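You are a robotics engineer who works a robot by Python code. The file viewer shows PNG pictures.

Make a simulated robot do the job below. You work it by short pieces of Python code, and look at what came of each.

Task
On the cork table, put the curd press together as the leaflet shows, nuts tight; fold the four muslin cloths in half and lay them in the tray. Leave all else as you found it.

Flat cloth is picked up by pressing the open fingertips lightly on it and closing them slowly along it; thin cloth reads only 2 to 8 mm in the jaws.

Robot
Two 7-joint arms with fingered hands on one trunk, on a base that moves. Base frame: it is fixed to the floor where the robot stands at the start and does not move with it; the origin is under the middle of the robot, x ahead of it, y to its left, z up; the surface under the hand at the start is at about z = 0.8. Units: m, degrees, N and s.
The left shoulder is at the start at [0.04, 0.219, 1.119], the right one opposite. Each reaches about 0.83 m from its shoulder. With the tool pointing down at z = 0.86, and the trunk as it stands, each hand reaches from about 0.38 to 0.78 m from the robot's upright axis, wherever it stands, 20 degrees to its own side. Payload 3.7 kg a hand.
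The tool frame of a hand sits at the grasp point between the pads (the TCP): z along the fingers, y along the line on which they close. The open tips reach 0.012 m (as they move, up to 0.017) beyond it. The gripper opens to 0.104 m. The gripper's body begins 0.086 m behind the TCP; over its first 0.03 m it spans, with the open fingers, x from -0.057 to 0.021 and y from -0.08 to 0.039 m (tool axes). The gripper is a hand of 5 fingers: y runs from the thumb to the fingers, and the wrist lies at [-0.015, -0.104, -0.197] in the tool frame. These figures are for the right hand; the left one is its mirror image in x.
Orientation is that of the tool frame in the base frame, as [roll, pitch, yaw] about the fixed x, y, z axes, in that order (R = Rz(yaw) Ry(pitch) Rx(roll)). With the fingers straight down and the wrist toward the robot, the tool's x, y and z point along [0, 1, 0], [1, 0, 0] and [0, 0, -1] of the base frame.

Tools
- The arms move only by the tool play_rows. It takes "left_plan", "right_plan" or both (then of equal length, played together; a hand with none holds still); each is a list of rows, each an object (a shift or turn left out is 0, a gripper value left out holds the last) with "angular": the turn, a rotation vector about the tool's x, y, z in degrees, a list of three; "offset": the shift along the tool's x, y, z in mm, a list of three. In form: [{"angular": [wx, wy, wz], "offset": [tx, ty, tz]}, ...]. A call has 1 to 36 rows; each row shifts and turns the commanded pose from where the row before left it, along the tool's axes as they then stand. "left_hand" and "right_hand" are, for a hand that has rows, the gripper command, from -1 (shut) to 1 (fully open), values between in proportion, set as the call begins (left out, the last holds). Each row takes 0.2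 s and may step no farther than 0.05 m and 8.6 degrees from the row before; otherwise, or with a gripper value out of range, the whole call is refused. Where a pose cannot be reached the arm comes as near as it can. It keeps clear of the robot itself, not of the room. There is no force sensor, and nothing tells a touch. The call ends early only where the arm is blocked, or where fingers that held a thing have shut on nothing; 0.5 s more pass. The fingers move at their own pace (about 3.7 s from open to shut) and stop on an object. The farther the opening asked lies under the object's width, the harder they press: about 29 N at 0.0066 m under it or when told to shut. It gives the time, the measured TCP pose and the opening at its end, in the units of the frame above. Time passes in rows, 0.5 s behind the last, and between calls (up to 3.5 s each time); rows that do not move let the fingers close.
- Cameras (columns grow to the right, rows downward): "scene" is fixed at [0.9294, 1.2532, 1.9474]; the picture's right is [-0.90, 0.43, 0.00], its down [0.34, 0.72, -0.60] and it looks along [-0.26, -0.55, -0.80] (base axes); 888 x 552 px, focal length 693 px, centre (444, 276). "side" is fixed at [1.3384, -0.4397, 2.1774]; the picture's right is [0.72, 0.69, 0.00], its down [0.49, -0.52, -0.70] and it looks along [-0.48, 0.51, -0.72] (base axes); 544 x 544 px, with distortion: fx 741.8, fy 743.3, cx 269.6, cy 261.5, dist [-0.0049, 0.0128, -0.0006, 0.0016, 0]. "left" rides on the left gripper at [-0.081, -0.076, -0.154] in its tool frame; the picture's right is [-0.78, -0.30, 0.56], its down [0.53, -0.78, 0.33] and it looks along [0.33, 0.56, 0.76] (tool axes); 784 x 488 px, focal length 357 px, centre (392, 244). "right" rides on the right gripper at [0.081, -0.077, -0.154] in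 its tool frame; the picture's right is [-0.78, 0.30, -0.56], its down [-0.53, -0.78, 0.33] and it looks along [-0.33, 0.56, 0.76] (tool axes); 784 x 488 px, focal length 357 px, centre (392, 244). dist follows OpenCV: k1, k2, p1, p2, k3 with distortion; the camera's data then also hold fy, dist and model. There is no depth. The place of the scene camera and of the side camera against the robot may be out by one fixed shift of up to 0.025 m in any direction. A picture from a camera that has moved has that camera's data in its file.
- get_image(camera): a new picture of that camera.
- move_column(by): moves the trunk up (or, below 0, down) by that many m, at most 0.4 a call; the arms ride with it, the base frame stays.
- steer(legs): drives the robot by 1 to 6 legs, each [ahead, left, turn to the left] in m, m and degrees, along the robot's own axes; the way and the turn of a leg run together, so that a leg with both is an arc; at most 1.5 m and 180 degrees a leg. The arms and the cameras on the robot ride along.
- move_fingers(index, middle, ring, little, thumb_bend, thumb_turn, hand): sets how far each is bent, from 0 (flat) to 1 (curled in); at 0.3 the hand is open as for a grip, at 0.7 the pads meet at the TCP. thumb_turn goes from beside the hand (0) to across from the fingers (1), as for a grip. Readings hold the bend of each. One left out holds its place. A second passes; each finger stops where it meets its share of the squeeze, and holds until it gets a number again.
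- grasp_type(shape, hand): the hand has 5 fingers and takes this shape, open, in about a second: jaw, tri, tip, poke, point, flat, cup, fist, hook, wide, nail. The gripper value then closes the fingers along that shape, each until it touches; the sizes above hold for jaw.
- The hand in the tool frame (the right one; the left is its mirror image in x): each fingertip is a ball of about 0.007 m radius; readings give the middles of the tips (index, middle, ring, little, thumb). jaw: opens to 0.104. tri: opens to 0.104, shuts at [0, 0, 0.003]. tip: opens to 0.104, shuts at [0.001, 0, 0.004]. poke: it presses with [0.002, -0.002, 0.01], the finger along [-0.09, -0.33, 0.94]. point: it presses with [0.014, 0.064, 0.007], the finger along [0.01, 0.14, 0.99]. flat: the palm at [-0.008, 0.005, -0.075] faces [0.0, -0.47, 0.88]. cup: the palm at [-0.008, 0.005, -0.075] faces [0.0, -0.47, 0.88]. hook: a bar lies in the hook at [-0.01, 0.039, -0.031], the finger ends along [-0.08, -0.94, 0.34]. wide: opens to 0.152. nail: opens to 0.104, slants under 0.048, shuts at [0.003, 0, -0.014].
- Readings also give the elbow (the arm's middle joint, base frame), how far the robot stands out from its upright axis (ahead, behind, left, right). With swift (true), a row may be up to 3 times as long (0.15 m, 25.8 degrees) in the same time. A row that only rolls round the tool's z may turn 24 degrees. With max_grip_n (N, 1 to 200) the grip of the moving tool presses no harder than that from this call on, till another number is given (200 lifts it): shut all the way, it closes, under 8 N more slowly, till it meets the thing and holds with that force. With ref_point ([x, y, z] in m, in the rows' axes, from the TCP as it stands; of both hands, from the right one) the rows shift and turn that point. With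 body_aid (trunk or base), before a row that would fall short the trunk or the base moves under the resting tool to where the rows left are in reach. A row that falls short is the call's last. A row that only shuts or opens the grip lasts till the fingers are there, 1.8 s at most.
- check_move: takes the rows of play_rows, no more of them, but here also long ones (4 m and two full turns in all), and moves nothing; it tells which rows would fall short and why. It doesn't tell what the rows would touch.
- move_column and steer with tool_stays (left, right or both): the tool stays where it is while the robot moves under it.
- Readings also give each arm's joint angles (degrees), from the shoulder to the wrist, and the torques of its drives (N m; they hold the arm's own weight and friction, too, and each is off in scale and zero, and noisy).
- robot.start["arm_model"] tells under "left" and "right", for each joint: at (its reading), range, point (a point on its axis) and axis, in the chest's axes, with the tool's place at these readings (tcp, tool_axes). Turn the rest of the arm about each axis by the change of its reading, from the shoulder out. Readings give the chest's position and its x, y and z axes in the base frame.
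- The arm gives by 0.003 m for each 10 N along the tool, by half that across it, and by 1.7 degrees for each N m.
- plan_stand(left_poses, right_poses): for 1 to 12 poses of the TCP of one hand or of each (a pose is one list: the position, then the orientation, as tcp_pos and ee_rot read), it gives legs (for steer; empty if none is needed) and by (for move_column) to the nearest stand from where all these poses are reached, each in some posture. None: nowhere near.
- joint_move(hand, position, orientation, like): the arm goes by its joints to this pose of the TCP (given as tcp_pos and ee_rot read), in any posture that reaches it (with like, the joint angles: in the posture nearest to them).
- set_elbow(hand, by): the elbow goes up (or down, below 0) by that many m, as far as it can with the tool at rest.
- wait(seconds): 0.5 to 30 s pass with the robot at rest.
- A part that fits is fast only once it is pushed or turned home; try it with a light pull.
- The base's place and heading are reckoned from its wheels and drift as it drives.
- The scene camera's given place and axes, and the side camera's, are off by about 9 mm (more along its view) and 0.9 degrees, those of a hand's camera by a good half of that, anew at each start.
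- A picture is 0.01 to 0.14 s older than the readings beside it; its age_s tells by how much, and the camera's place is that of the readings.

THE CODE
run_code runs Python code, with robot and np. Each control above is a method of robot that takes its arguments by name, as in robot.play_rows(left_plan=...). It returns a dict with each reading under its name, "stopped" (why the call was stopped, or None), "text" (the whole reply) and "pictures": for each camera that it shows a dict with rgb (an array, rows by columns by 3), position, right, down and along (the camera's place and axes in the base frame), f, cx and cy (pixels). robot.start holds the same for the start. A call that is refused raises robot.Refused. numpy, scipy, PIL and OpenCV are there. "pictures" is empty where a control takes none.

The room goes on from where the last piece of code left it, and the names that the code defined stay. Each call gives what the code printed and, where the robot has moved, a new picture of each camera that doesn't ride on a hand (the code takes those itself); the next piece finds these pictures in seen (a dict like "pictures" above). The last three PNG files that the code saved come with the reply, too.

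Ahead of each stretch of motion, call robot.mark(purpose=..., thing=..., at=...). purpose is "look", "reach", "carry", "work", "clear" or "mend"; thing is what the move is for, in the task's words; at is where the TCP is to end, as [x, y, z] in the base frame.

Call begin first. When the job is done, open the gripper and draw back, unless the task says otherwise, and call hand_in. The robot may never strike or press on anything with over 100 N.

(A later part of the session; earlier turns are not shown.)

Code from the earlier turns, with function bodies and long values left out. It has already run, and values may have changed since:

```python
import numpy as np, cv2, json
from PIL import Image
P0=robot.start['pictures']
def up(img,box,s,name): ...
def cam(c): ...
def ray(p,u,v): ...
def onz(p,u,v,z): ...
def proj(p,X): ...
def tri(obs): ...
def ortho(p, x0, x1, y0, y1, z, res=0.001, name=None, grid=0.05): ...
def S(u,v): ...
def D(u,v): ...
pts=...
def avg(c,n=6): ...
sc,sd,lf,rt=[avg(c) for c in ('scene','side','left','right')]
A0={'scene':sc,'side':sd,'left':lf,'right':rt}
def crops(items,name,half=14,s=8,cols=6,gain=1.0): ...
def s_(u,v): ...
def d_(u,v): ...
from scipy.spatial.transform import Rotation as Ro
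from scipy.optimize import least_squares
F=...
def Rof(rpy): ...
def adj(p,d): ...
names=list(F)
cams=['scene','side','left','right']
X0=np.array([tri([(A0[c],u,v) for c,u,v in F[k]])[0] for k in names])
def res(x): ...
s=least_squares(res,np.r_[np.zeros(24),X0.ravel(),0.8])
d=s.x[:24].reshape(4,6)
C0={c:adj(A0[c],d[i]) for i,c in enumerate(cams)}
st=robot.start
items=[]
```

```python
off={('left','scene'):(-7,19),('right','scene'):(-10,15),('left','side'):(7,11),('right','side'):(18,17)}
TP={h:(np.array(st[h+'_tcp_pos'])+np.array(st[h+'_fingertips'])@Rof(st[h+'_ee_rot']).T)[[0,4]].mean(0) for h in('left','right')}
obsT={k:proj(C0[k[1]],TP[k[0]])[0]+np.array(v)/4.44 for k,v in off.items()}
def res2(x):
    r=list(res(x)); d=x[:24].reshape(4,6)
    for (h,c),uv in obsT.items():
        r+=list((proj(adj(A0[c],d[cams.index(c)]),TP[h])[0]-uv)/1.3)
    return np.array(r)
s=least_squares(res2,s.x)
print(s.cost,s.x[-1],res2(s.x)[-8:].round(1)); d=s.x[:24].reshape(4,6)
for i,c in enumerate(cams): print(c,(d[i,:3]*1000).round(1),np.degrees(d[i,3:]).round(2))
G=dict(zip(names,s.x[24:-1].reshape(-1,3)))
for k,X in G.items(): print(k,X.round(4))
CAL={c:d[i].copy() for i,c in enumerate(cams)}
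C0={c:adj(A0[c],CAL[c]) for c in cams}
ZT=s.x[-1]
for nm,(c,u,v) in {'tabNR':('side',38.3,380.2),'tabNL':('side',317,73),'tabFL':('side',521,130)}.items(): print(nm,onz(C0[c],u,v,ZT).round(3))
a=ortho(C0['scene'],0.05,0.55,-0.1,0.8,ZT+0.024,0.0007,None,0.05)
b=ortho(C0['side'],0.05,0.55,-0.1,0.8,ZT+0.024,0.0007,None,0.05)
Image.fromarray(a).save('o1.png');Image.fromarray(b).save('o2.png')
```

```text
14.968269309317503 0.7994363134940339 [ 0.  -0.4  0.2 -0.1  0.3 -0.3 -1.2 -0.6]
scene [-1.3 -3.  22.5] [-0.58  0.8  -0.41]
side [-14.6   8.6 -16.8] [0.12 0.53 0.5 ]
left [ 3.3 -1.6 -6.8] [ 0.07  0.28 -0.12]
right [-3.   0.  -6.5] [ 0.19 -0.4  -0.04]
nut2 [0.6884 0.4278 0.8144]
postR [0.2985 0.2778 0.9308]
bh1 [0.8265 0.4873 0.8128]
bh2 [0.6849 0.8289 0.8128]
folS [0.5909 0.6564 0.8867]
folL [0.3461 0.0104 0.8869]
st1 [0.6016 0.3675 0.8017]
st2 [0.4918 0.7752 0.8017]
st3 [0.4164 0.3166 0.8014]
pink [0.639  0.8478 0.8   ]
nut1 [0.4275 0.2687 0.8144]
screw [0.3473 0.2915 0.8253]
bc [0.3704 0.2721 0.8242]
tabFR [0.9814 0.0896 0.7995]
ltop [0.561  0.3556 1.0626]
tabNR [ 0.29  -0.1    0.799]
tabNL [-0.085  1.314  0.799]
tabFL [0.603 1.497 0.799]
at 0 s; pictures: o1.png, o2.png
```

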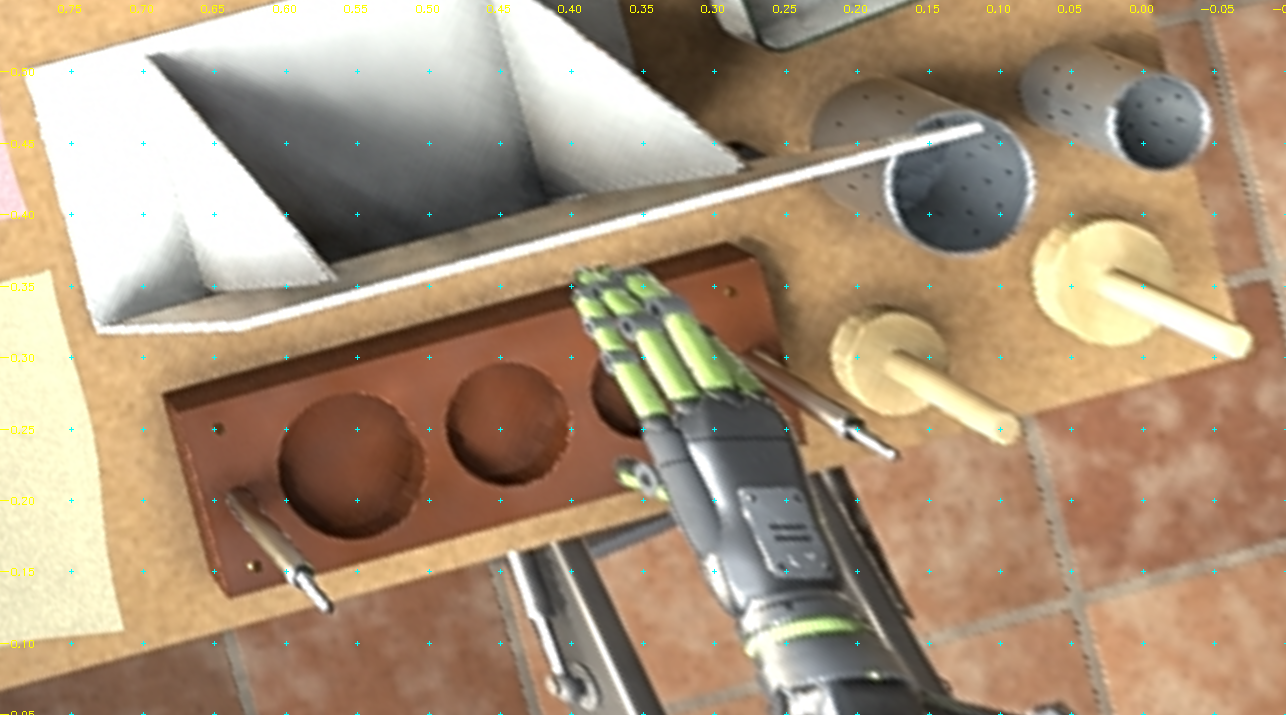

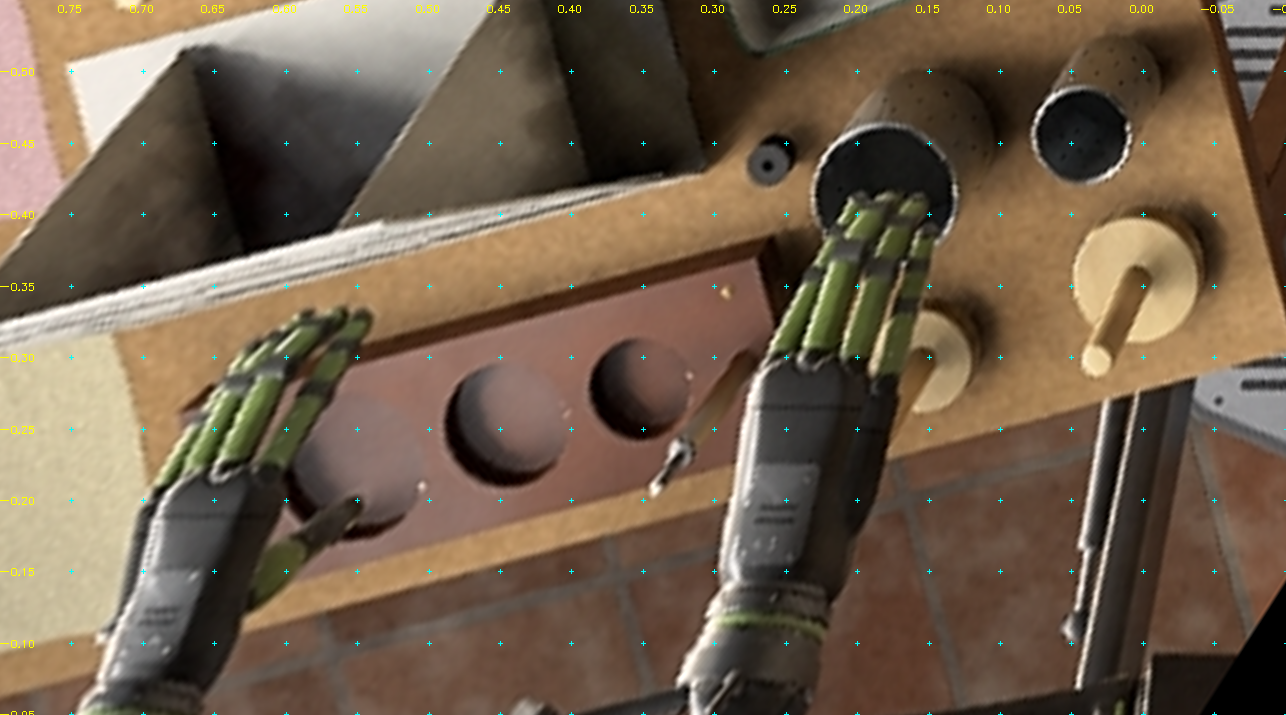

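```python
TH=np.radians(15.0)
E1=np.array([np.cos(TH),np.sin(TH),0]);E2=np.array([-np.sin(TH),np.cos(TH),0]);EZ=np.array([0,0,1.])
RT=np.stack([E1,E2,EZ],1)
def W(a,b,z): return RT@np.array([a,b,z],float)
def T_(X): return np.array(X)@RT
AM=robot.start['arm_model']
def fk(h,q,full=False):
    m=AM[h]; Rm=np.eye(3); t=np.zeros(3); pts=[];axs=[]
    for i in range(7):
        ax=np.array(m['axis'][i]);ax=ax/np.linalg.norm(ax); p=np.array(m['point'][i])
        pts.append(Rm@p+t);axs.append(Rm@ax)
        th=np.radians(q[i]-m['at'][i]);K=np.array([[0,-ax[2],ax[1]],[ax[2],0,-ax[0]],[-ax[1],ax[0],0]])
        Ri=np.eye(3)+np.sin(th)*K+(1-np.cos(th))*K@K
        t=Rm@(p-Ri@p)+t; Rm=Rm@Ri
    P=Rm@np.array(m['tcp'])+t; Rt=Rm@np.array(m['tool_axes']).T
    return (P,Rt,np.array(pts),np.array(axs)) if full else (P,Rt)
for h in('left','right'):
    P,Rt,pts,axs=fk(h,AM[h]['at'],True)
    print(h,np.linalg.norm(np.diff(pts,axis=0),axis=1).round(3),((pts-P)@Rt).round(3)[3:],(axs@Rt).round(2)[4:])
    print(fk(h,np.zeros(7),True)[2].round(3),fk(h,np.zeros(7))[0].round(3),fk(h,np.zeros(7))[1].round(2))
def circ(c,r,n=48,Rm=None):
    t=np.linspace(0,2*np.pi,n,endpoint=False); P=np.stack([r*np.cos(t),r*np.sin(t),0*t],1)
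    if Rm is not None: P=P@Rm.T
    return P+np.array(c)
def overlay(p,curves,box,s,name=None,gain=1.0):
    x0,y0,x1,y1=box
    M=np.array([[s,0,-s*x0],[0,s,-s*y0]],float)
    t=cv2.warpAffine(p['rgb'],M,(int((x1-x0)*s),int((y1-y0)*s)),flags=cv2.INTER_CUBIC)
    if gain!=1: t=(255*(t/255.)**(1/gain)).astype(np.uint8)
    for cu in curves:
        cu=np.atleast_2d(cu)
        ok=(cu-p['position'])@p['along']>0.02
        for q in (proj(p,cu)[ok]-[x0,y0])*s:
            if abs(q).max()<5000: cv2.circle(t,tuple(q.round().astype(int)),1,(255,0,0),-1)
    if name: Image.fromarray(t).save(name)
    return t
up(sd['rgb'],(0,100,280,540),3,'a.png'); up(sc['rgb'],(480,0,760,240),4,'b.png')
print(robot.check_move(right_plan=[{'offset':[0,50,50]},{'offset':[0,500,0]}])['text'])
```

```text
left [0.069 0.095 0.223 0.096 0.199 0.055] [[ 0.027 -0.312  0.01 ]
 [ 0.035 -0.241 -0.053]
 [ 0.015 -0.104 -0.197]
 [ 0.015 -0.071 -0.153]] [[ 0.1  -0.68  0.72]
 [-0.99 -0.08  0.06]
 [ 0.   -0.6  -0.8 ]]
[[ 0.039  0.148  0.001]
 [ 0.039  0.216  0.001]
 [ 0.039  0.217 -0.094]
 [ 0.059  0.217 -0.316]
 [ 0.039  0.218 -0.41 ]
 [ 0.039  0.218 -0.609]
 [ 0.039  0.218 -0.664]] [ 0.004  0.204 -0.829] [[ 0.   0.8 -0.6]
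 [ 1.   0.   0. ]
 [ 0.  -0.6 -0.8]]
right [0.069 0.095 0.223 0.096 0.199 0.055] [[-0.298 -0.14  -0.129]
 [-0.209 -0.115 -0.153]
 [-0.015 -0.104 -0.197]
 [-0.015 -0.071 -0.153]] [[ 0.97  0.06 -0.22]
 [-0.18  0.79 -0.59]
 [-0.    0.6   0.8 ]]
[[ 0.039 -0.153  0.   ]
 [ 0.039 -0.222  0.   ]
 [ 0.039 -0.221 -0.095]
 [ 0.059 -0.221 -0.317]
 [ 0.039 -0.221 -0.411]
 [ 0.039 -0.22  -0.61 ]
 [ 0.039 -0.22  -0.665]] [ 0.004 -0.205 -0.83 ] [[ 0.   0.8 -0.6]
 [ 1.   0.   0. ]
 [ 0.  -0.6 -0.8]]
right hand would fall short: row 2 (row 2: joint 2 at its end (1 is at the shoulder); short by 0.366 m and 0.0 degrees; no clear posture reaches the last pose from here; it does with the base 0.45 m ahead and 0.0 to the left; with body_aid the robot looks for a place from which the rows are in reach)
right fingertips at the last pose, as now bent (base frame): [[1.103, 0.088, 0.995], [1.104, 0.071, 0.994], [1.104, 0.054, 0.998], [1.102, 0.039, 1.017], [0.986, 0.083, 0.996]]
at 0 s; pictures: scene, side, a.png, b.png
```

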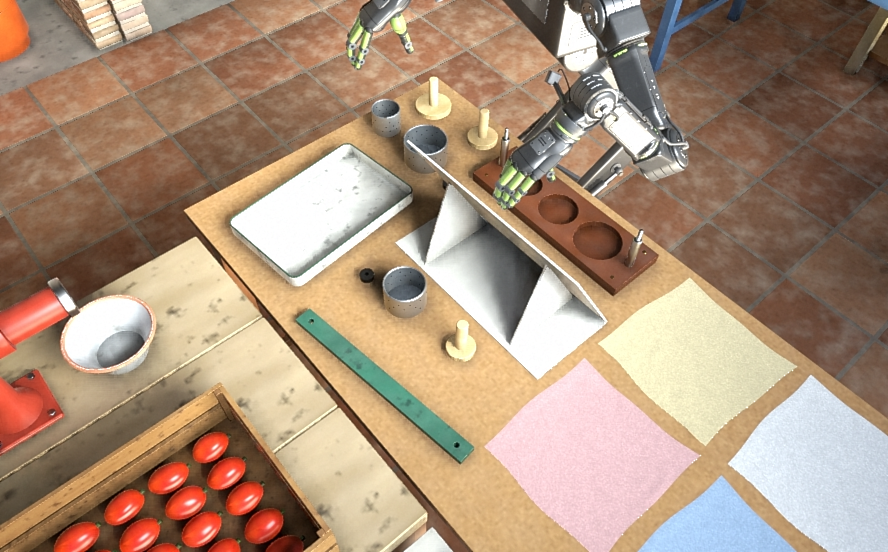

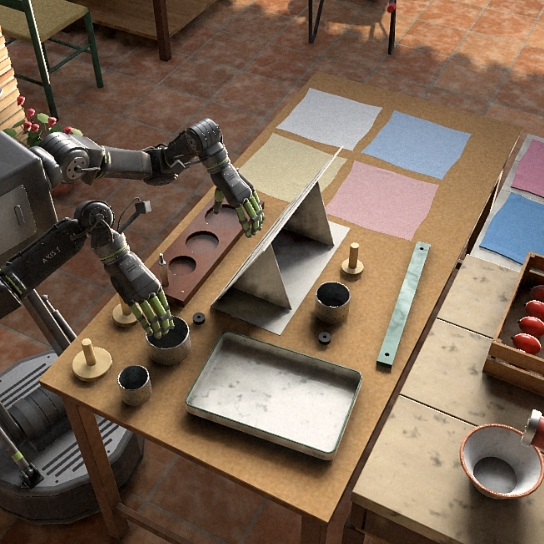

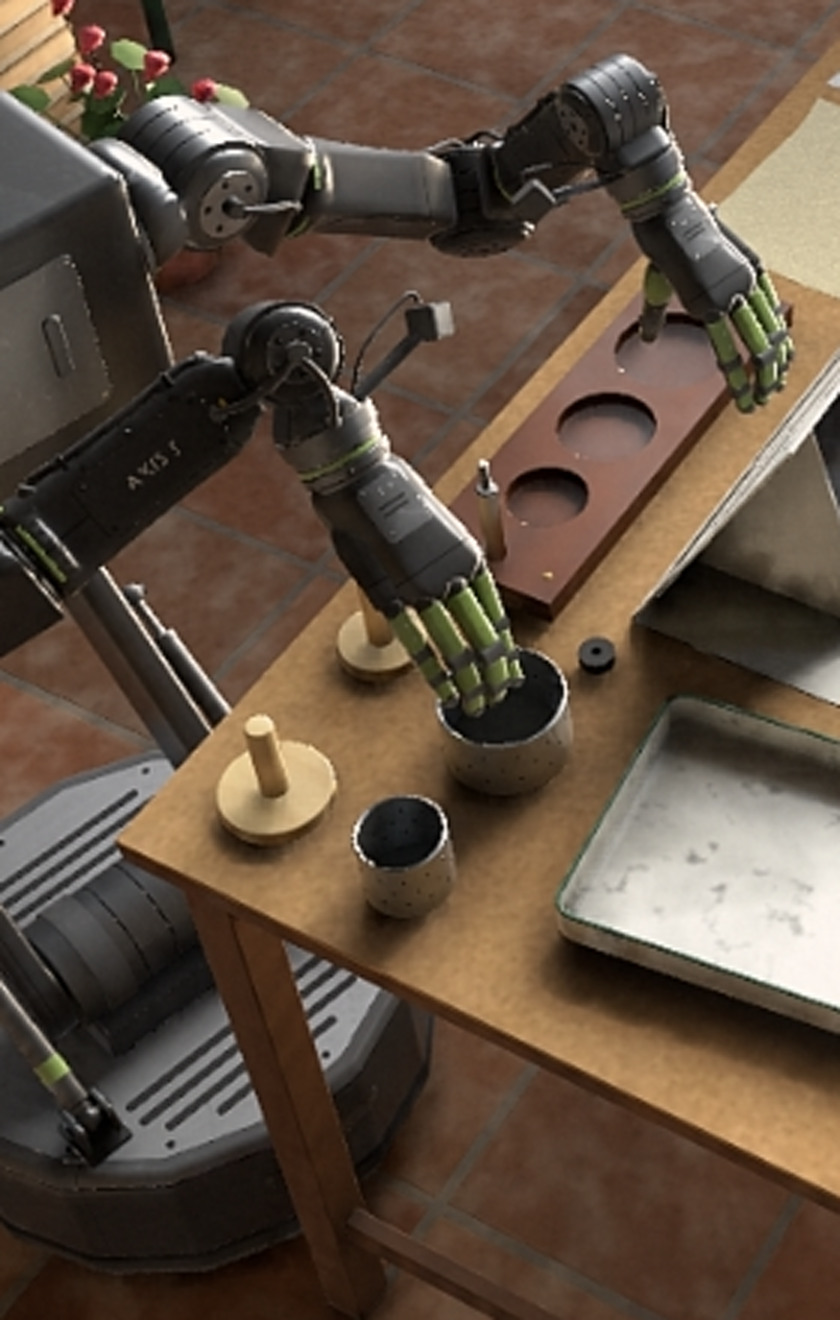

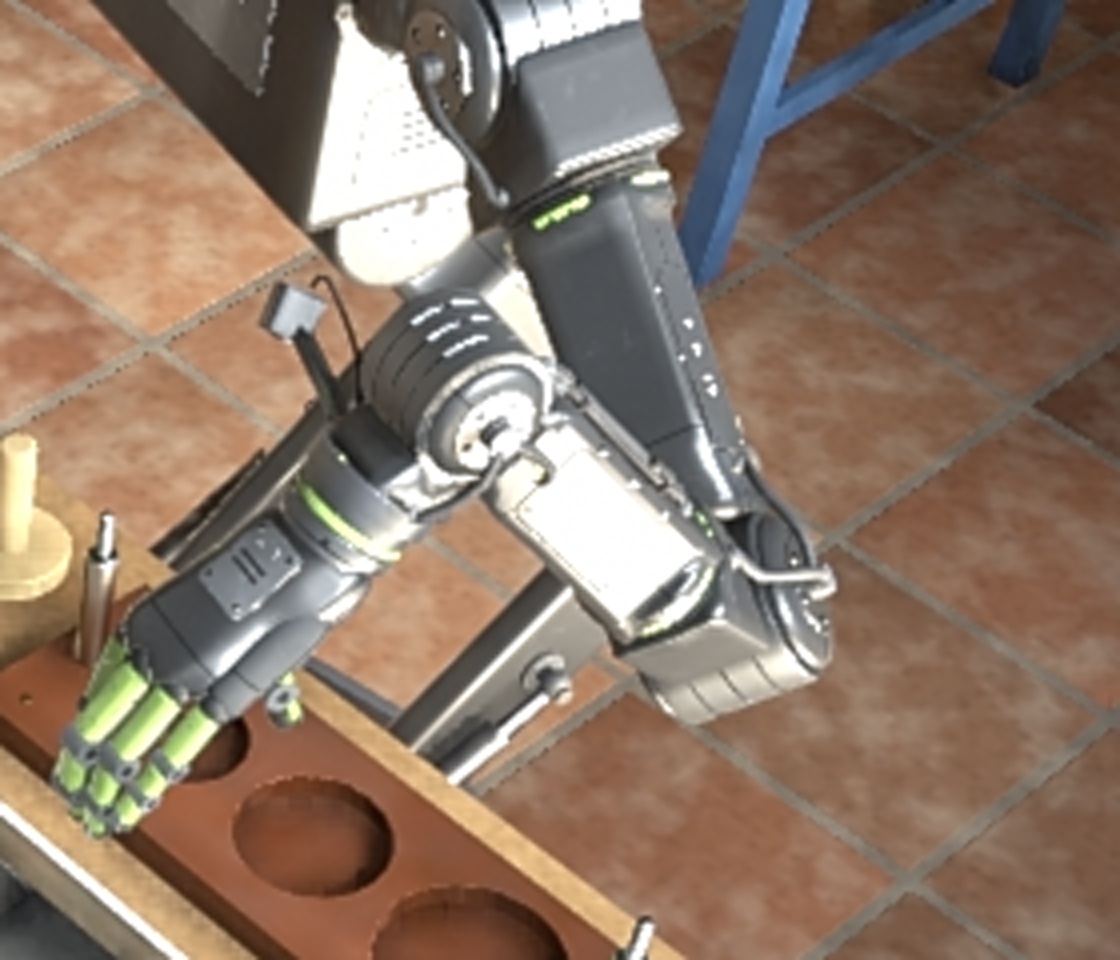

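```python
from scipy.ndimage import map_coordinates, gaussian_filter
from scipy.optimize import minimize
OBJ={ # x,y,ztop,r
'mL':[0.443,0.168,0.866,0.047],'mM':[0.646,0.514,0.866,0.040],'mS':[0.483,0.033,0.866,0.032]}
def edge_score(p,P,Pn,sig=0.7,key=None):
    g=p.get('_g%s'%sig)
    if g is None:
        g=np.stack([gaussian_filter(p['rgb'][...,i].astype(float),sig) for i in range(3)]); p['_g%s'%sig]=g
    uv=proj(p,P); n=proj(p,Pn)-uv; n/=np.linalg.norm(n,axis=1,keepdims=True)+1e-9
    a=np.stack([map_coordinates(g[i],[(uv+n*0.7)[:,1],(uv+n*0.7)[:,0]],order=1,mode='nearest')-map_coordinates(g[i],[(uv-n*0.7)[:,1],(uv-n*0.7)[:,0]],order=1,mode='nearest') for i in range(3)])
    return np.linalg.norm(a,axis=0)
curves=[]
for k,(x,y,z,r) in OBJ.items(): curves+=[circ([x,y,z],r),circ([x,y,ZT],r)]
FO={'fL':[0.3461,0.0104,0.043],'fM':[0.299,0.164,0.036],'fS':[0.5909,0.6564,0.028]}
for k,(x,y,r) in FO.items(): curves+=[circ([x,y,ZT+0.014],r),circ([x,y,0.887],0.009,16)]
for k in('nut1','nut2'): curves+=[circ(G[k],0.015,20)]
RC={'L':[0.224,0.554,0.051],'M':[0.254,0.444,0.043],'S':[0.278,0.352,0.0355]}
for k,(x,y,r) in RC.items(): curves+=[circ([x,y,0.824],r)]
overlay(C0['scene'],curves,(340,60,670,380),3.6,'a.png');overlay(C0['side'],curves,(60,190,380,420),3.8,'b.png',1.3)
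a=overlay(C0['right'],curves,(0,0,400,488),1.7,None,1.3);b=overlay(C0['left'],curves,(480,0,784,488),1.7,None,1.3)
Image.fromarray(np.hstack([a,b])).save('c.png')
```

```text
at 0 s; pictures: a.png, b.png, c.png
```

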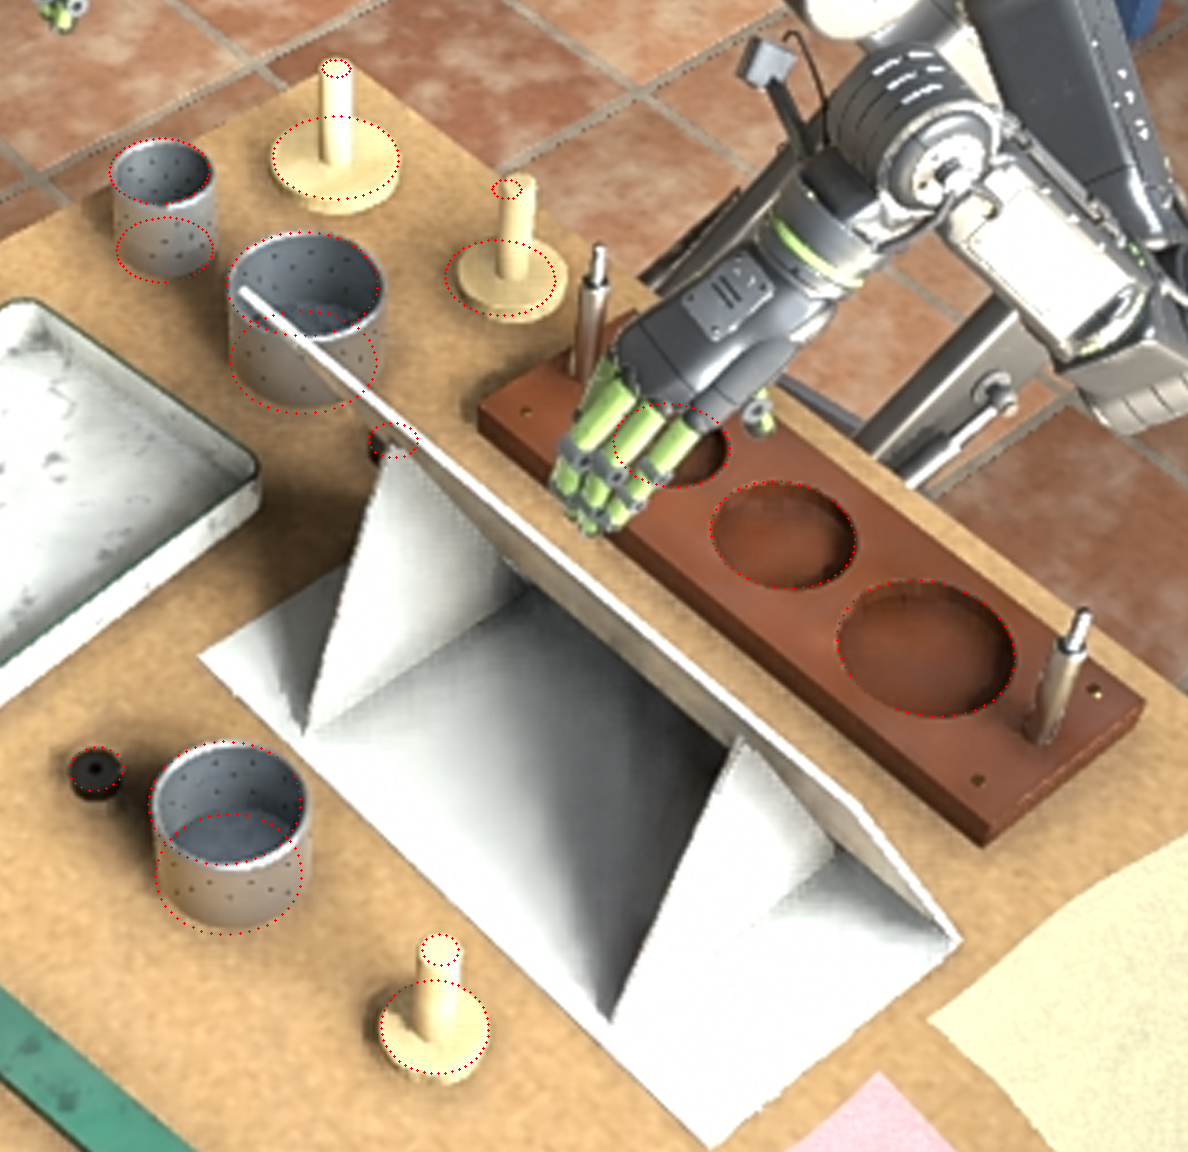

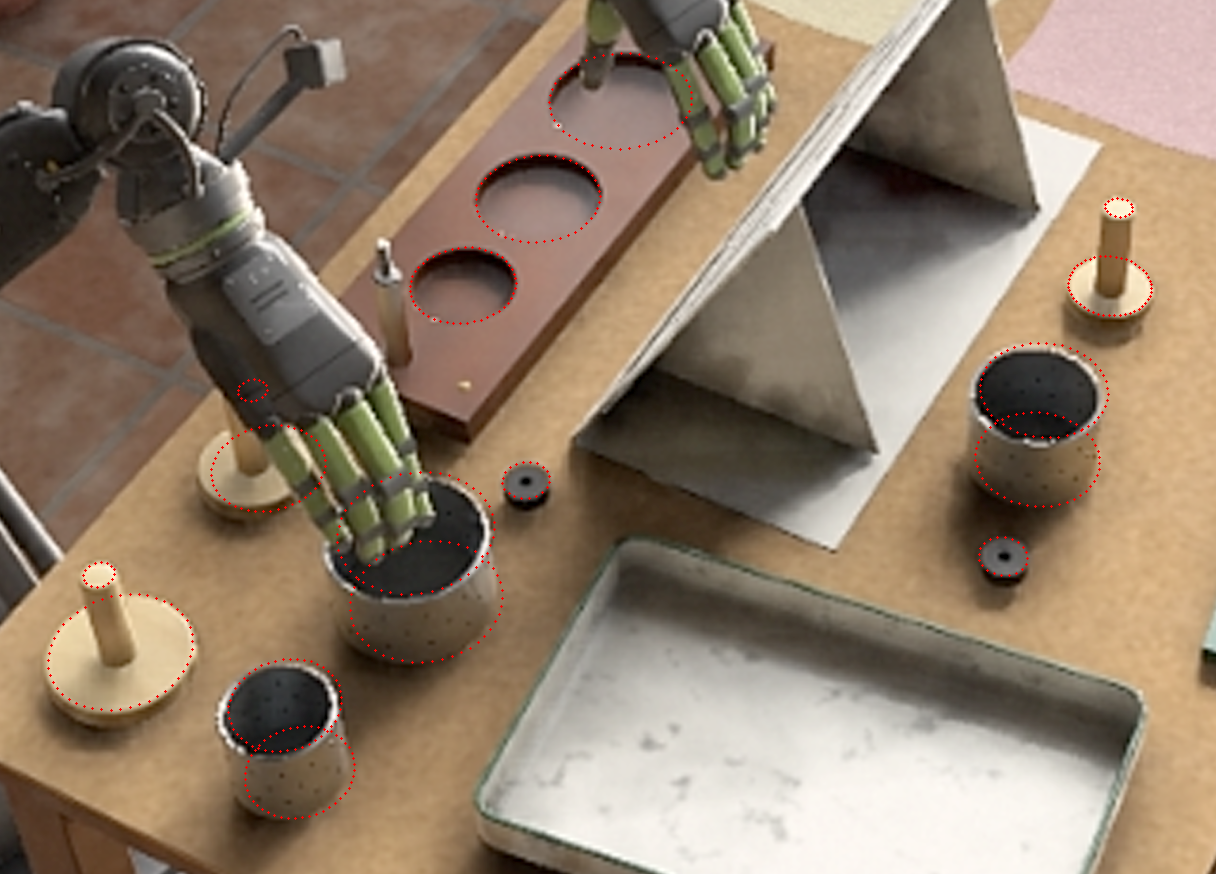

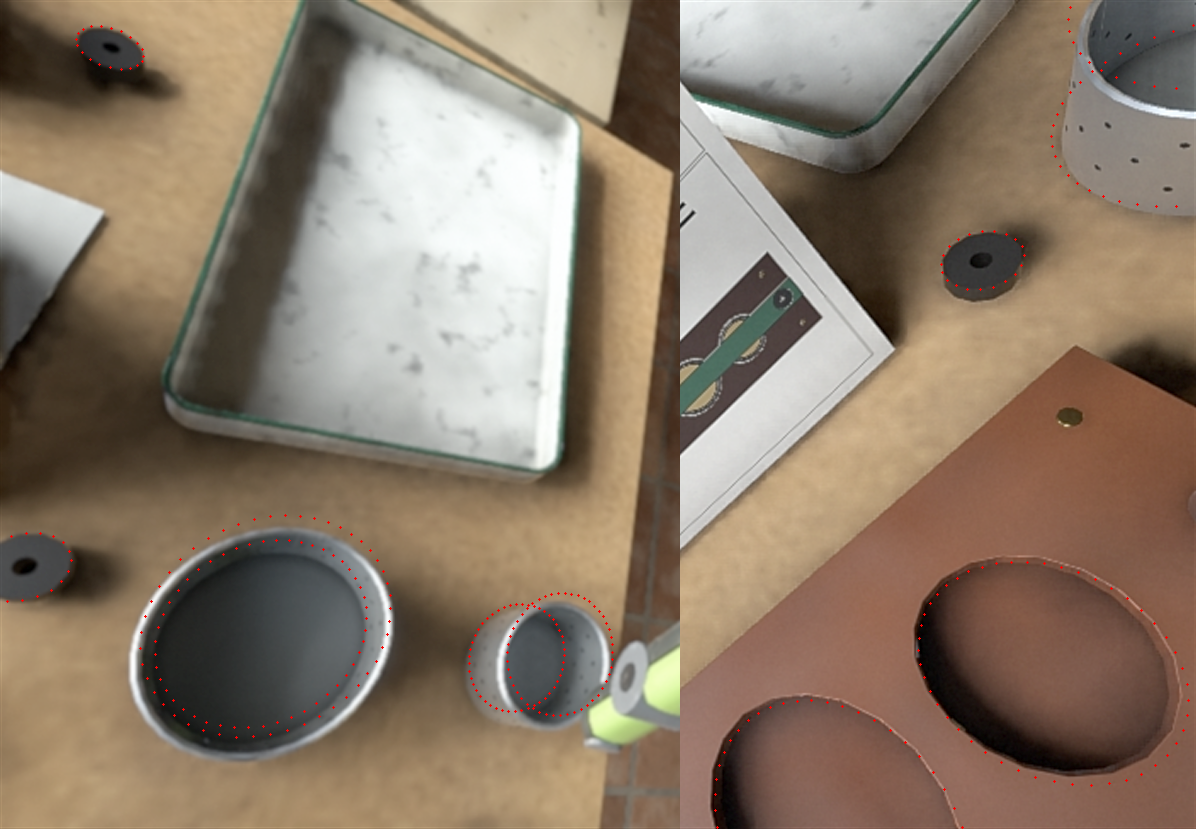

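```python
OBJ={'mL':[0.4385,0.167,0.862,0.047],'mM':[0.644,0.513,0.862,0.039],'mS':[0.479,0.031,0.862,0.031]}
FO['fM']=[0.292,0.157,0.036]
def rotv(ax,th):
    K=np.array([[0,-ax[2],ax[1]],[ax[2],0,-ax[0]],[-ax[1],ax[0],0]]); return np.eye(3)+np.sin(th)*K+(1-np.cos(th))*K@K
def Rz(d): return rotv(EZ,np.radians(d))
RDOWN=np.array([[0,1,0],[1,0,0],[0,0,-1.]]).T
def Rtool(yaw,pitch=0,roll=0):
    # table frame; yaw 0: wrist toward the robot; pitch>0: fingers lean forward; roll about the forward axis
    return Rz(yaw)@rotv(np.array([0,-1.,0]),np.radians(pitch))@rotv(np.array([1.,0,0]),np.radians(roll))@RDOWN
LIM=np.array(AM['left']['range'])
def ik(h,P,Rt,q0,iters=60,qref=None,wref=0.0):
    q=np.array(q0,float)
    for it in range(iters):
        p,r,pts,axs=fk(h,q,True)
        e=np.r_[P-p,0.3*Ro.from_matrix(Rt@r.T).as_rotvec()]
        if np.linalg.norm(e)<2e-4 and (wref==0 or it>8): break
        J=np.vstack([np.cross(axs,p-pts).T,0.3*axs.T])
        Ji=J.T@np.linalg.inv(J@J.T+1e-4*np.eye(6))
        dq=np.degrees(Ji@e)
        if wref: dq+=wref*(np.eye(7)-Ji@J)@(qref-q)
        m=abs(dq).max()
        if m>15: dq*=15/m
        q=np.clip(q+dq,LIM[:,0],LIM[:,1])
    return q,np.linalg.norm(e)
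def selfmotion(h,P,Rt,q0,step=6,n=40):
    q,e=ik(h,P,Rt,q0)
    if e>2e-3: return []
    out=[q]
    for sg in(1,-1):
        qq=q.copy();prev=None
        for i in range(n):
            p,r,pts,axs=fk(h,qq,True);J=np.vstack([np.cross(axs,p-pts).T,0.3*axs.T]);nv=np.linalg.svd(J)[2][-1]
            if prev is None: nv=nv*np.sign(nv[2])*sg
            elif nv@prev<0: nv=-nv
            prev=nv; q2=qq+step*nv
            if (q2<LIM[:,0]).any() or (q2>LIM[:,1]).any(): break
            qq,e=ik(h,P,Rt,q2,6)
            if e>2e-3: break
            out.append(qq)
    return out
# leaflet point cloud (table frame)
lp=[[0.484+0.15*s_,b,0.8+0.263*s_] for s_ in np.linspace(0,1,22) for b in np.linspace(0.198,0.622,30)]
for b in(0.283,0.537):
    for s_ in np.linspace(0,1,14): lp.append([0.598+0.078*s_,b,1.0-0.2*s_])
from scipy.spatial import cKDTree
LT=cKDTree(np.array(lp))
def hand_spheres(h,P,Rt,open_=0.06):
    m=1 if h=='right' else -1
    L=[([0.083,-0.079,-0.16],0.024),([0.045,-0.075,-0.155],0.012),([-0.015,-0.071,-0.153],0.04),([-0.015,-0.045,-0.118],0.04),([-0.015,-0.01,-0.09],0.04),([0.003,0.025,-0.075],0.02),([-0.035,0.025,-0.075],0.022),
       ([0.005,0.4*open_+0.035,-0.04],0.014),([-0.04,0.4*open_+0.03,-0.045],0.014),([0.005,open_,0],0.011),([-0.028,open_,0],0.011),([-0.043,open_,-0.018],0.011),([0,-open_,0],0.011),([0,-0.5*open_-0.025,-0.05],0.018)]
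    c=np.array([l[0] for l in L])*[m,1,1]
    return P+c@Rt.T,np.array([l[1] for l in L])
def arm_spheres(h,q,Cp,Cr,open_=0.06):
    p,r,pts,axs=fk(h,q,True); pts=Cp+pts@Cr.T
    c=[pts[1]+(pts[3]-pts[1])*s_ for s_ in np.linspace(0,1,8)]+[pts[3]+(pts[5]-pts[3])*s_ for s_ in np.linspace(0,1,12)]
    rr=[0.058]*9+[0.046]*10+[0.052]
    c2,r2=hand_spheres(h,Cp+Cr@p,Cr@r,open_)
    return np.vstack([c,c2]),np.r_[rr,r2]
def clear(h,q,Cp,Cr,open_=0.06):
    c,r=arm_spheres(h,q,Cp,Cr,open_); return (LT.query(c)[0]-r).min()
QS={'left':[np.array([40,40,20,80,60,-80,0.]),np.array([80,30,70,60,-30,-60,0.]),np.array([60,30,-20,60,100,-80,-30.])],}
QS['right']=[np.array([40,40,-20,80,60,-80,0.])]
for h in('left','right'): print(h,np.array([fk(h,np.zeros(7),True)[3]]).round(1))
for k,v in {**OBJ,**FO}.items(): print(k,T_([v[0],v[1],0]).round(3))
for k in G: print(k,T_(G[k]).round(3))
```

```text
left [[[ 0. -1. -0.]
  [ 1. -0.  0.]
  [-0. -0.  1.]
  [ 0. -1. -0.]
  [-0. -0.  1.]
  [ 0. -1. -0.]
  [-0. -0.  1.]]]
right [[[ 0. -1. -0.]
  [-1.  0. -0.]
  [ 0.  0. -1.]
  [ 0. -1. -0.]
  [ 0.  0. -1.]
  [-0. -1. -0.]
  [ 0.  0. -1.]]]
mL [0.467 0.048 0.   ]
mM [0.755 0.329 0.   ]
mS [ 0.471 -0.094  0.   ]
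fL [ 0.337 -0.08   0.   ]
fM [0.323 0.076 0.   ]
fS [0.741 0.481 0.   ]
nut2 [0.776 0.235 0.814]
postR [0.36  0.191 0.931]
bh1 [0.924 0.257 0.813]
bh2 [0.876 0.623 0.813]
folS [0.741 0.481 0.887]
folL [ 0.337 -0.08   0.887]
st1 [0.676 0.199 0.802]
st2 [0.676 0.621 0.802]
st3 [0.484 0.198 0.801]
pink [0.837 0.653 0.8  ]
nut1 [0.482 0.149 0.814]
screw [0.411 0.192 0.825]
bc [0.428 0.167 0.824]
tabFR [ 0.971 -0.167  0.799]
ltop [0.634 0.198 1.063]
at 0 s; pictures: none, as the robot has not moved
```

```python
import itertools,time
def chest(a,b,hd,zc=1.233): return np.array([a,b,zc]),Rz(hd)
SEEDS=[np.array([40,40,20,80,60,-80,0.]),np.array([90,20,-70,60,70,-70,40.]),np.array([70,60,-40,60,20,-70,0.])]
def best(h,P,Rt,stand,open_=0.06,verbose=False):
    Cp,Cr=chest(*stand); Pc=Cr.T@(np.array(P)-Cp); Rc=Cr.T@Rt
    sh=np.array(AM[h]['point'][1]); wr=Pc+Rc@np.array([-0.015 if h=='right' else 0.015,-0.104,-0.197]); dist=np.linalg.norm(wr-sh)
    if dist>0.605: return None
    for sd_ in SEEDS:
        qs=selfmotion(h,Pc,Rc,sd_,12,16)
        if qs: break
    if not qs: return None
    cl=np.array([clear(h,q,Cp,Cr,open_) for q in qs]); mg=np.array([min((q-LIM[:,0]).min(),(LIM[:,1]-q).min()) for q in qs])
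    i=np.argmax(np.minimum(cl,0.06)+0.001*np.minimum(mg,15))
    return round(cl[i],3),round(dist,3),round((cl>0.02).mean(),2),qs[i].round(0)
t=time.time()
for stand in [(0.0,0.0,-15),(0.05,0.1,0),(0.1,0.15,0),(0.1,0.1,20),(0.12,0.2,20),(0.1,0.0,20)]:
    for nm,P in (('mM',[0.755,0.329,0.845]),('nut2',[0.776,0.235,0.811])):
        for yaw in (30,60,90):
            print(stand,nm,yaw,best('right',P,Rtool(yaw),stand))
print(time.time()-t)
```

```text
(0.0, 0.0, -15) mM 30 None
(0.0, 0.0, -15) mM 60 None
(0.0, 0.0, -15) mM 90 None
(0.0, 0.0, -15) nut2 30 None
(0.0, 0.0, -15) nut2 60 None
(0.0, 0.0, -15) nut2 90 None
(0.05, 0.1, 0) mM 30 None
(0.05, 0.1, 0) mM 60 None
(0.05, 0.1, 0) mM 90 None
(0.05, 0.1, 0) nut2 30 None
(0.05, 0.1, 0) nut2 60 None
(0.05, 0.1, 0) nut2 90 None
(0.1, 0.15, 0) mM 30 None
(0.1, 0.15, 0) mM 60 None
(0.1, 0.15, 0) mM 90 None
(0.1, 0.15, 0) nut2 30 None
(0.1, 0.15, 0) nut2 60 None
(0.1, 0.15, 0) nut2 90 None
(0.1, 0.1, 20) mM 30 None
(0.1, 0.1, 20) mM 60 None
(0.1, 0.1, 20) mM 90 None
(0.1, 0.1, 20) nut2 30 (np.float64(0.028), np.float64(0.594), np.float64(0.67), array([ 64.,   8., -77.,  35.,  51., -39.,  27.]))
(0.1, 0.1, 20) nut2 60 None
(0.1, 0.1, 20) nut2 90 None
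(0.12, 0.2, 20) mM 30 (np.float64(-0.028), np.float64(0.545), np.float64(0.0), array([  87.,   13., -129.,   61.,   67.,  -29.,   66.]))
(0.12, 0.2, 20) mM 60 (np.float64(-0.002), np.float64(0.567), np.float64(0.0), array([  85.,   15., -129.,   51.,  129.,  -21.,  -22.]))
(0.12, 0.2, 20) mM 90 None
(0.12, 0.2, 20) nut2 30 (np.float64(0.031), np.float64(0.539), np.float64(0.68), array([ 59.,  30., -79.,  64.,  47., -42.,  36.]))
(0.12, 0.2, 20) nut2 60 (np.float64(0.049), np.float64(0.568), np.float64(0.69), array([  81.,   25., -128.,   51.,  146.,  -21.,  -46.]))
(0.12, 0.2, 20) nut2 90 None
(0.1, 0.0, 20) mM 30 None
(0.1, 0.0, 20) mM 60 None
(0.1, 0.0, 20) mM 90 None
(0.1, 0.0, 20) nut2 30 None
(0.1, 0.0, 20) nut2 60 None
(0.1, 0.0, 20) nut2 90 None
0.14570045471191406
at 0 s; pictures: none, as the robot has not moved
```

```python
FAR={'mM':[0.755,0.329,0.845],'nut2':[0.776,0.235,0.811],'fS':[0.741,0.481,0.875],'bar':[0.900,0.44,0.811]}
t=time.time()
def scan(h,nm,stands,yaws,pitches,top=8,rolls=(0,)):
    out=[]
    for stand in stands:
        for yaw in yaws:
            for pt in pitches:
              for rl in rolls:
                r=best(h,FAR[nm],Rtool(yaw,pt,rl),stand)
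                if r and r[0]>0.015: out.append((float(min(r[0],0.05)+0.02*r[2]-max(r[1]-0.56,0)*0.7-abs(pt)*0.0005),stand,yaw,pt,rl,float(r[0]),float(r[1]),float(r[2]),r[3].tolist()))
    out.sort(key=lambda x:-x[0]); print(h,nm,len(out))
    for o in out[:top]: print('   ',o[1:])
    return out
o1=scan('right','mM',list(itertools.product([0.12],[0.0,0.1,0.2],[30,50,70])),(30,60,90,120),(0,20))
o2=scan('left','fS',list(itertools.product([0.12],[0.5,0.65,0.8],[-30,-50,-70])),(-30,-60,-90,-120),(0,20))
o3=scan('left','bar',list(itertools.product([0.12],[0.4,0.55,0.7,0.85],[-30,-50,-70])),(7.6,),(0,20,40),rolls=(0,))
o4=scan('right','bar',list(itertools.product([0.12],[0.0,0.15,0.3,0.45],[30,50,70])),(7.6,),(0,20,40),rolls=(0,))
print(time.time()-t)
```

```text
right mM 22
    ((0.12, 0.2, 70), 120, 0, 0, 0.06, 0.522, 0.76, [-17.0, 75.0, 1.0, 70.0, 121.0, -62.0, -87.0])
    ((0.12, 0.1, 70), 120, 0, 0, 0.064, 0.548, 0.55, [22.0, 65.0, -25.0, 60.0, 107.0, -67.0, -79.0])
    ((0.12, 0.2, 50), 120, 0, 0, 0.062, 0.563, 0.42, [76.0, 55.0, -109.0, 53.0, 145.0, -58.0, -96.0])
    ((0.12, 0.0, 70), 90, 20, 0, 0.056, 0.531, 0.63, [32.0, 69.0, -56.0, 67.0, 148.0, -23.0, -80.0])
    ((0.12, 0.2, 70), 90, 20, 0, 0.056, 0.49, 0.63, [-46.0, 63.0, 26.0, 81.0, 141.0, -37.0, -89.0])
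    ((0.12, 0.2, 70), 120, 20, 0, 0.062, 0.563, 0.73, [-9.0, 63.0, 9.0, 53.0, 127.0, -79.0, -103.0])
    ((0.12, 0.1, 50), 90, 20, 0, 0.056, 0.544, 0.6, [54.0, 55.0, -78.0, 62.0, 146.0, -30.0, -83.0])
    ((0.12, 0.1, 70), 90, 20, 0, 0.056, 0.501, 0.54, [1.0, 32.0, 37.0, 77.0, 75.0, -69.0, -65.0])
left fS 19
    ((0.12, 0.65, -70), -120, 0, 0, 0.056, 0.512, 0.76, [55.0, 86.0, -85.0, 74.0, 141.0, -52.0, -90.0])
    ((0.12, 0.5, -50), -120, 0, 0, 0.056, 0.523, 0.6, [66.0, 75.0, -91.0, 70.0, 134.0, -62.0, -95.0])
    ((0.12, 0.65, -50), -120, 0, 0, 0.056, 0.557, 0.42, [68.0, 54.0, -85.0, 56.0, 125.0, -63.0, -83.0])
    ((0.12, 0.65, -70), -120, 20, 0, 0.064, 0.547, 0.86, [-6.0, 60.0, 14.0, 61.0, 118.0, -79.0, -93.0])
    ((0.12, 0.8, -70), -120, 0, 0, 0.056, 0.567, 0.53, [66.0, 62.0, -86.0, 51.0, 131.0, -58.0, -80.0])
    ((0.12, 0.5, -70), -120, 20, 0, 0.05, 0.548, 0.45, [-63.0, 74.0, 29.0, 60.0, 161.0, -76.0, -122.0])
    ((0.12, 0.5, -50), -120, 20, 0, 0.044, 0.566, 0.62, [43.0, 70.0, -66.0, 52.0, 150.0, -78.0, -112.0])
    ((0.12, 0.5, -70), -120, 0, 0, 0.035, 0.497, 0.25, [-58.0, 65.0, 46.0, 79.0, 119.0, -71.0, -92.0])
left bar 5
    ((0.12, 0.55, -70), 7.6, 0, 0, 0.047, 0.532, 0.24, [66.0, 77.0, -109.0, 67.0, 53.0, -44.0, 99.0])
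    ((0.12, 0.4, -70), 7.6, 0, 0, 0.043, 0.511, 0.12, [87.0, 44.0, 138.0, 74.0, -46.0, -25.0, -84.0])
    ((0.12, 0.4, -50), 7.6, 0, 0, 0.036, 0.539, 0.12, [82.0, 64.0, -129.0, 64.0, 56.0, -35.0, 93.0])
    ((0.12, 0.55, -50), 7.6, 0, 0, 0.026, 0.577, 0.12, [79.0, 42.0, -128.0, 46.0, 70.0, -41.0, 89.0])
    ((0.12, 0.7, -70), 7.6, 0, 0, 0.025, 0.591, 0.09, [76.0, 48.0, -130.0, 38.0, 81.0, -43.0, 90.0])
right bar 5
    ((0.12, 0.3, 70), 7.6, 0, 0, 0.051, 0.532, 0.27, [70.0, 77.0, -112.0, 67.0, 52.0, -35.0, 88.0])
    ((0.12, 0.45, 70), 7.6, 0, 0, 0.046, 0.51, 0.12, [88.0, 43.0, 137.0, 75.0, -46.0, -34.0, -96.0])
    ((0.12, 0.45, 50), 7.6, 0, 0, 0.041, 0.539, 0.15, [84.0, 63.0, -132.0, 64.0, 58.0, -25.0, 81.0])
    ((0.12, 0.3, 50), 7.6, 0, 0, 0.029, 0.579, 0.09, [80.0, 40.0, -132.0, 45.0, 75.0, -31.0, 76.0])
    ((0.12, 0.15, 70), 7.6, 0, 0, 0.025, 0.592, 0.12, [75.0, 49.0, -125.0, 37.0, 80.0, -35.0, 76.0])
3.8070762157440186
at 0 s; pictures: none, as the robot has not moved
```

```python
sdc,scc=C0['side'],C0['scene']
cur=[circ([0,0,z],0.28,90) for z in(0.03,0.2)]
for a,b in((0.289,-0.137),(0.334,-0.137),(0.334,-0.092)):
    cur.append(np.array([W(a,b,z) for z in np.linspace(0,0.75,30)]))
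overlay(sdc,cur,(0,330,260,544),4,'a.png',1.5)
for nm,(p,u,v,z) in {'blue1':(scc,655,70,0),'blue2':(scc,735,20,0),'pot':(sdc,60,190,0),'chair1':(sdc,52,112,0),'chair2':(sdc,102,87,0),'boards':(sdc,20,130,0),'tab2':(sdc,167,58,0),'brown':(scc,855,72,0),'wall':(scc,100,48,0),'wall2':(scc,150,35,0),'blackleg':(sdc,311,42,0),'tab3 corner':(sdc,353,503,0.8),'tab3b':(scc,197,238,0.8)}.items():
    print(nm,T_(onz(p,u,v,z)).round(2))
for nm,uv in {'tr1':(226,334),'tr2':(362,372),'tr3':(335,456),'tr4':(186,403)}.items(): print(nm,T_(onz(sdc,*uv,0.835)).round(3))
up(sd['rgb'],(0,0,272,272),3,'b.png')
```

```text
blue1 [-1.22 -0.38  0.  ]
blue2 [-1.82 -0.38  0.  ]
pot [-0.88  1.05  0.  ]
chair1 [-1.32  1.52  0.  ]
chair2 [-1.23  1.83  0.  ]
boards [-1.36  1.32  0.  ]
tab2 [-1.09  2.24  0.  ]
brown [-1.91  0.21  0.  ]
wall [ 0.62 -2.09  0.  ]
wall2 [ 0.4  -2.04  0.  ]
blackleg [-0.45  2.78  0.  ]
tab3 corner [ 1.   -0.11  0.8 ]
tab3b [ 0.99 -0.08  0.8 ]
tr1 [0.578 0.119 0.835]
tr2 [0.899 0.168 0.835]
tr3 [ 0.932 -0.05   0.835]
tr4 [ 0.597 -0.085  0.835]
at 0 s; pictures: a.png, b.png
```

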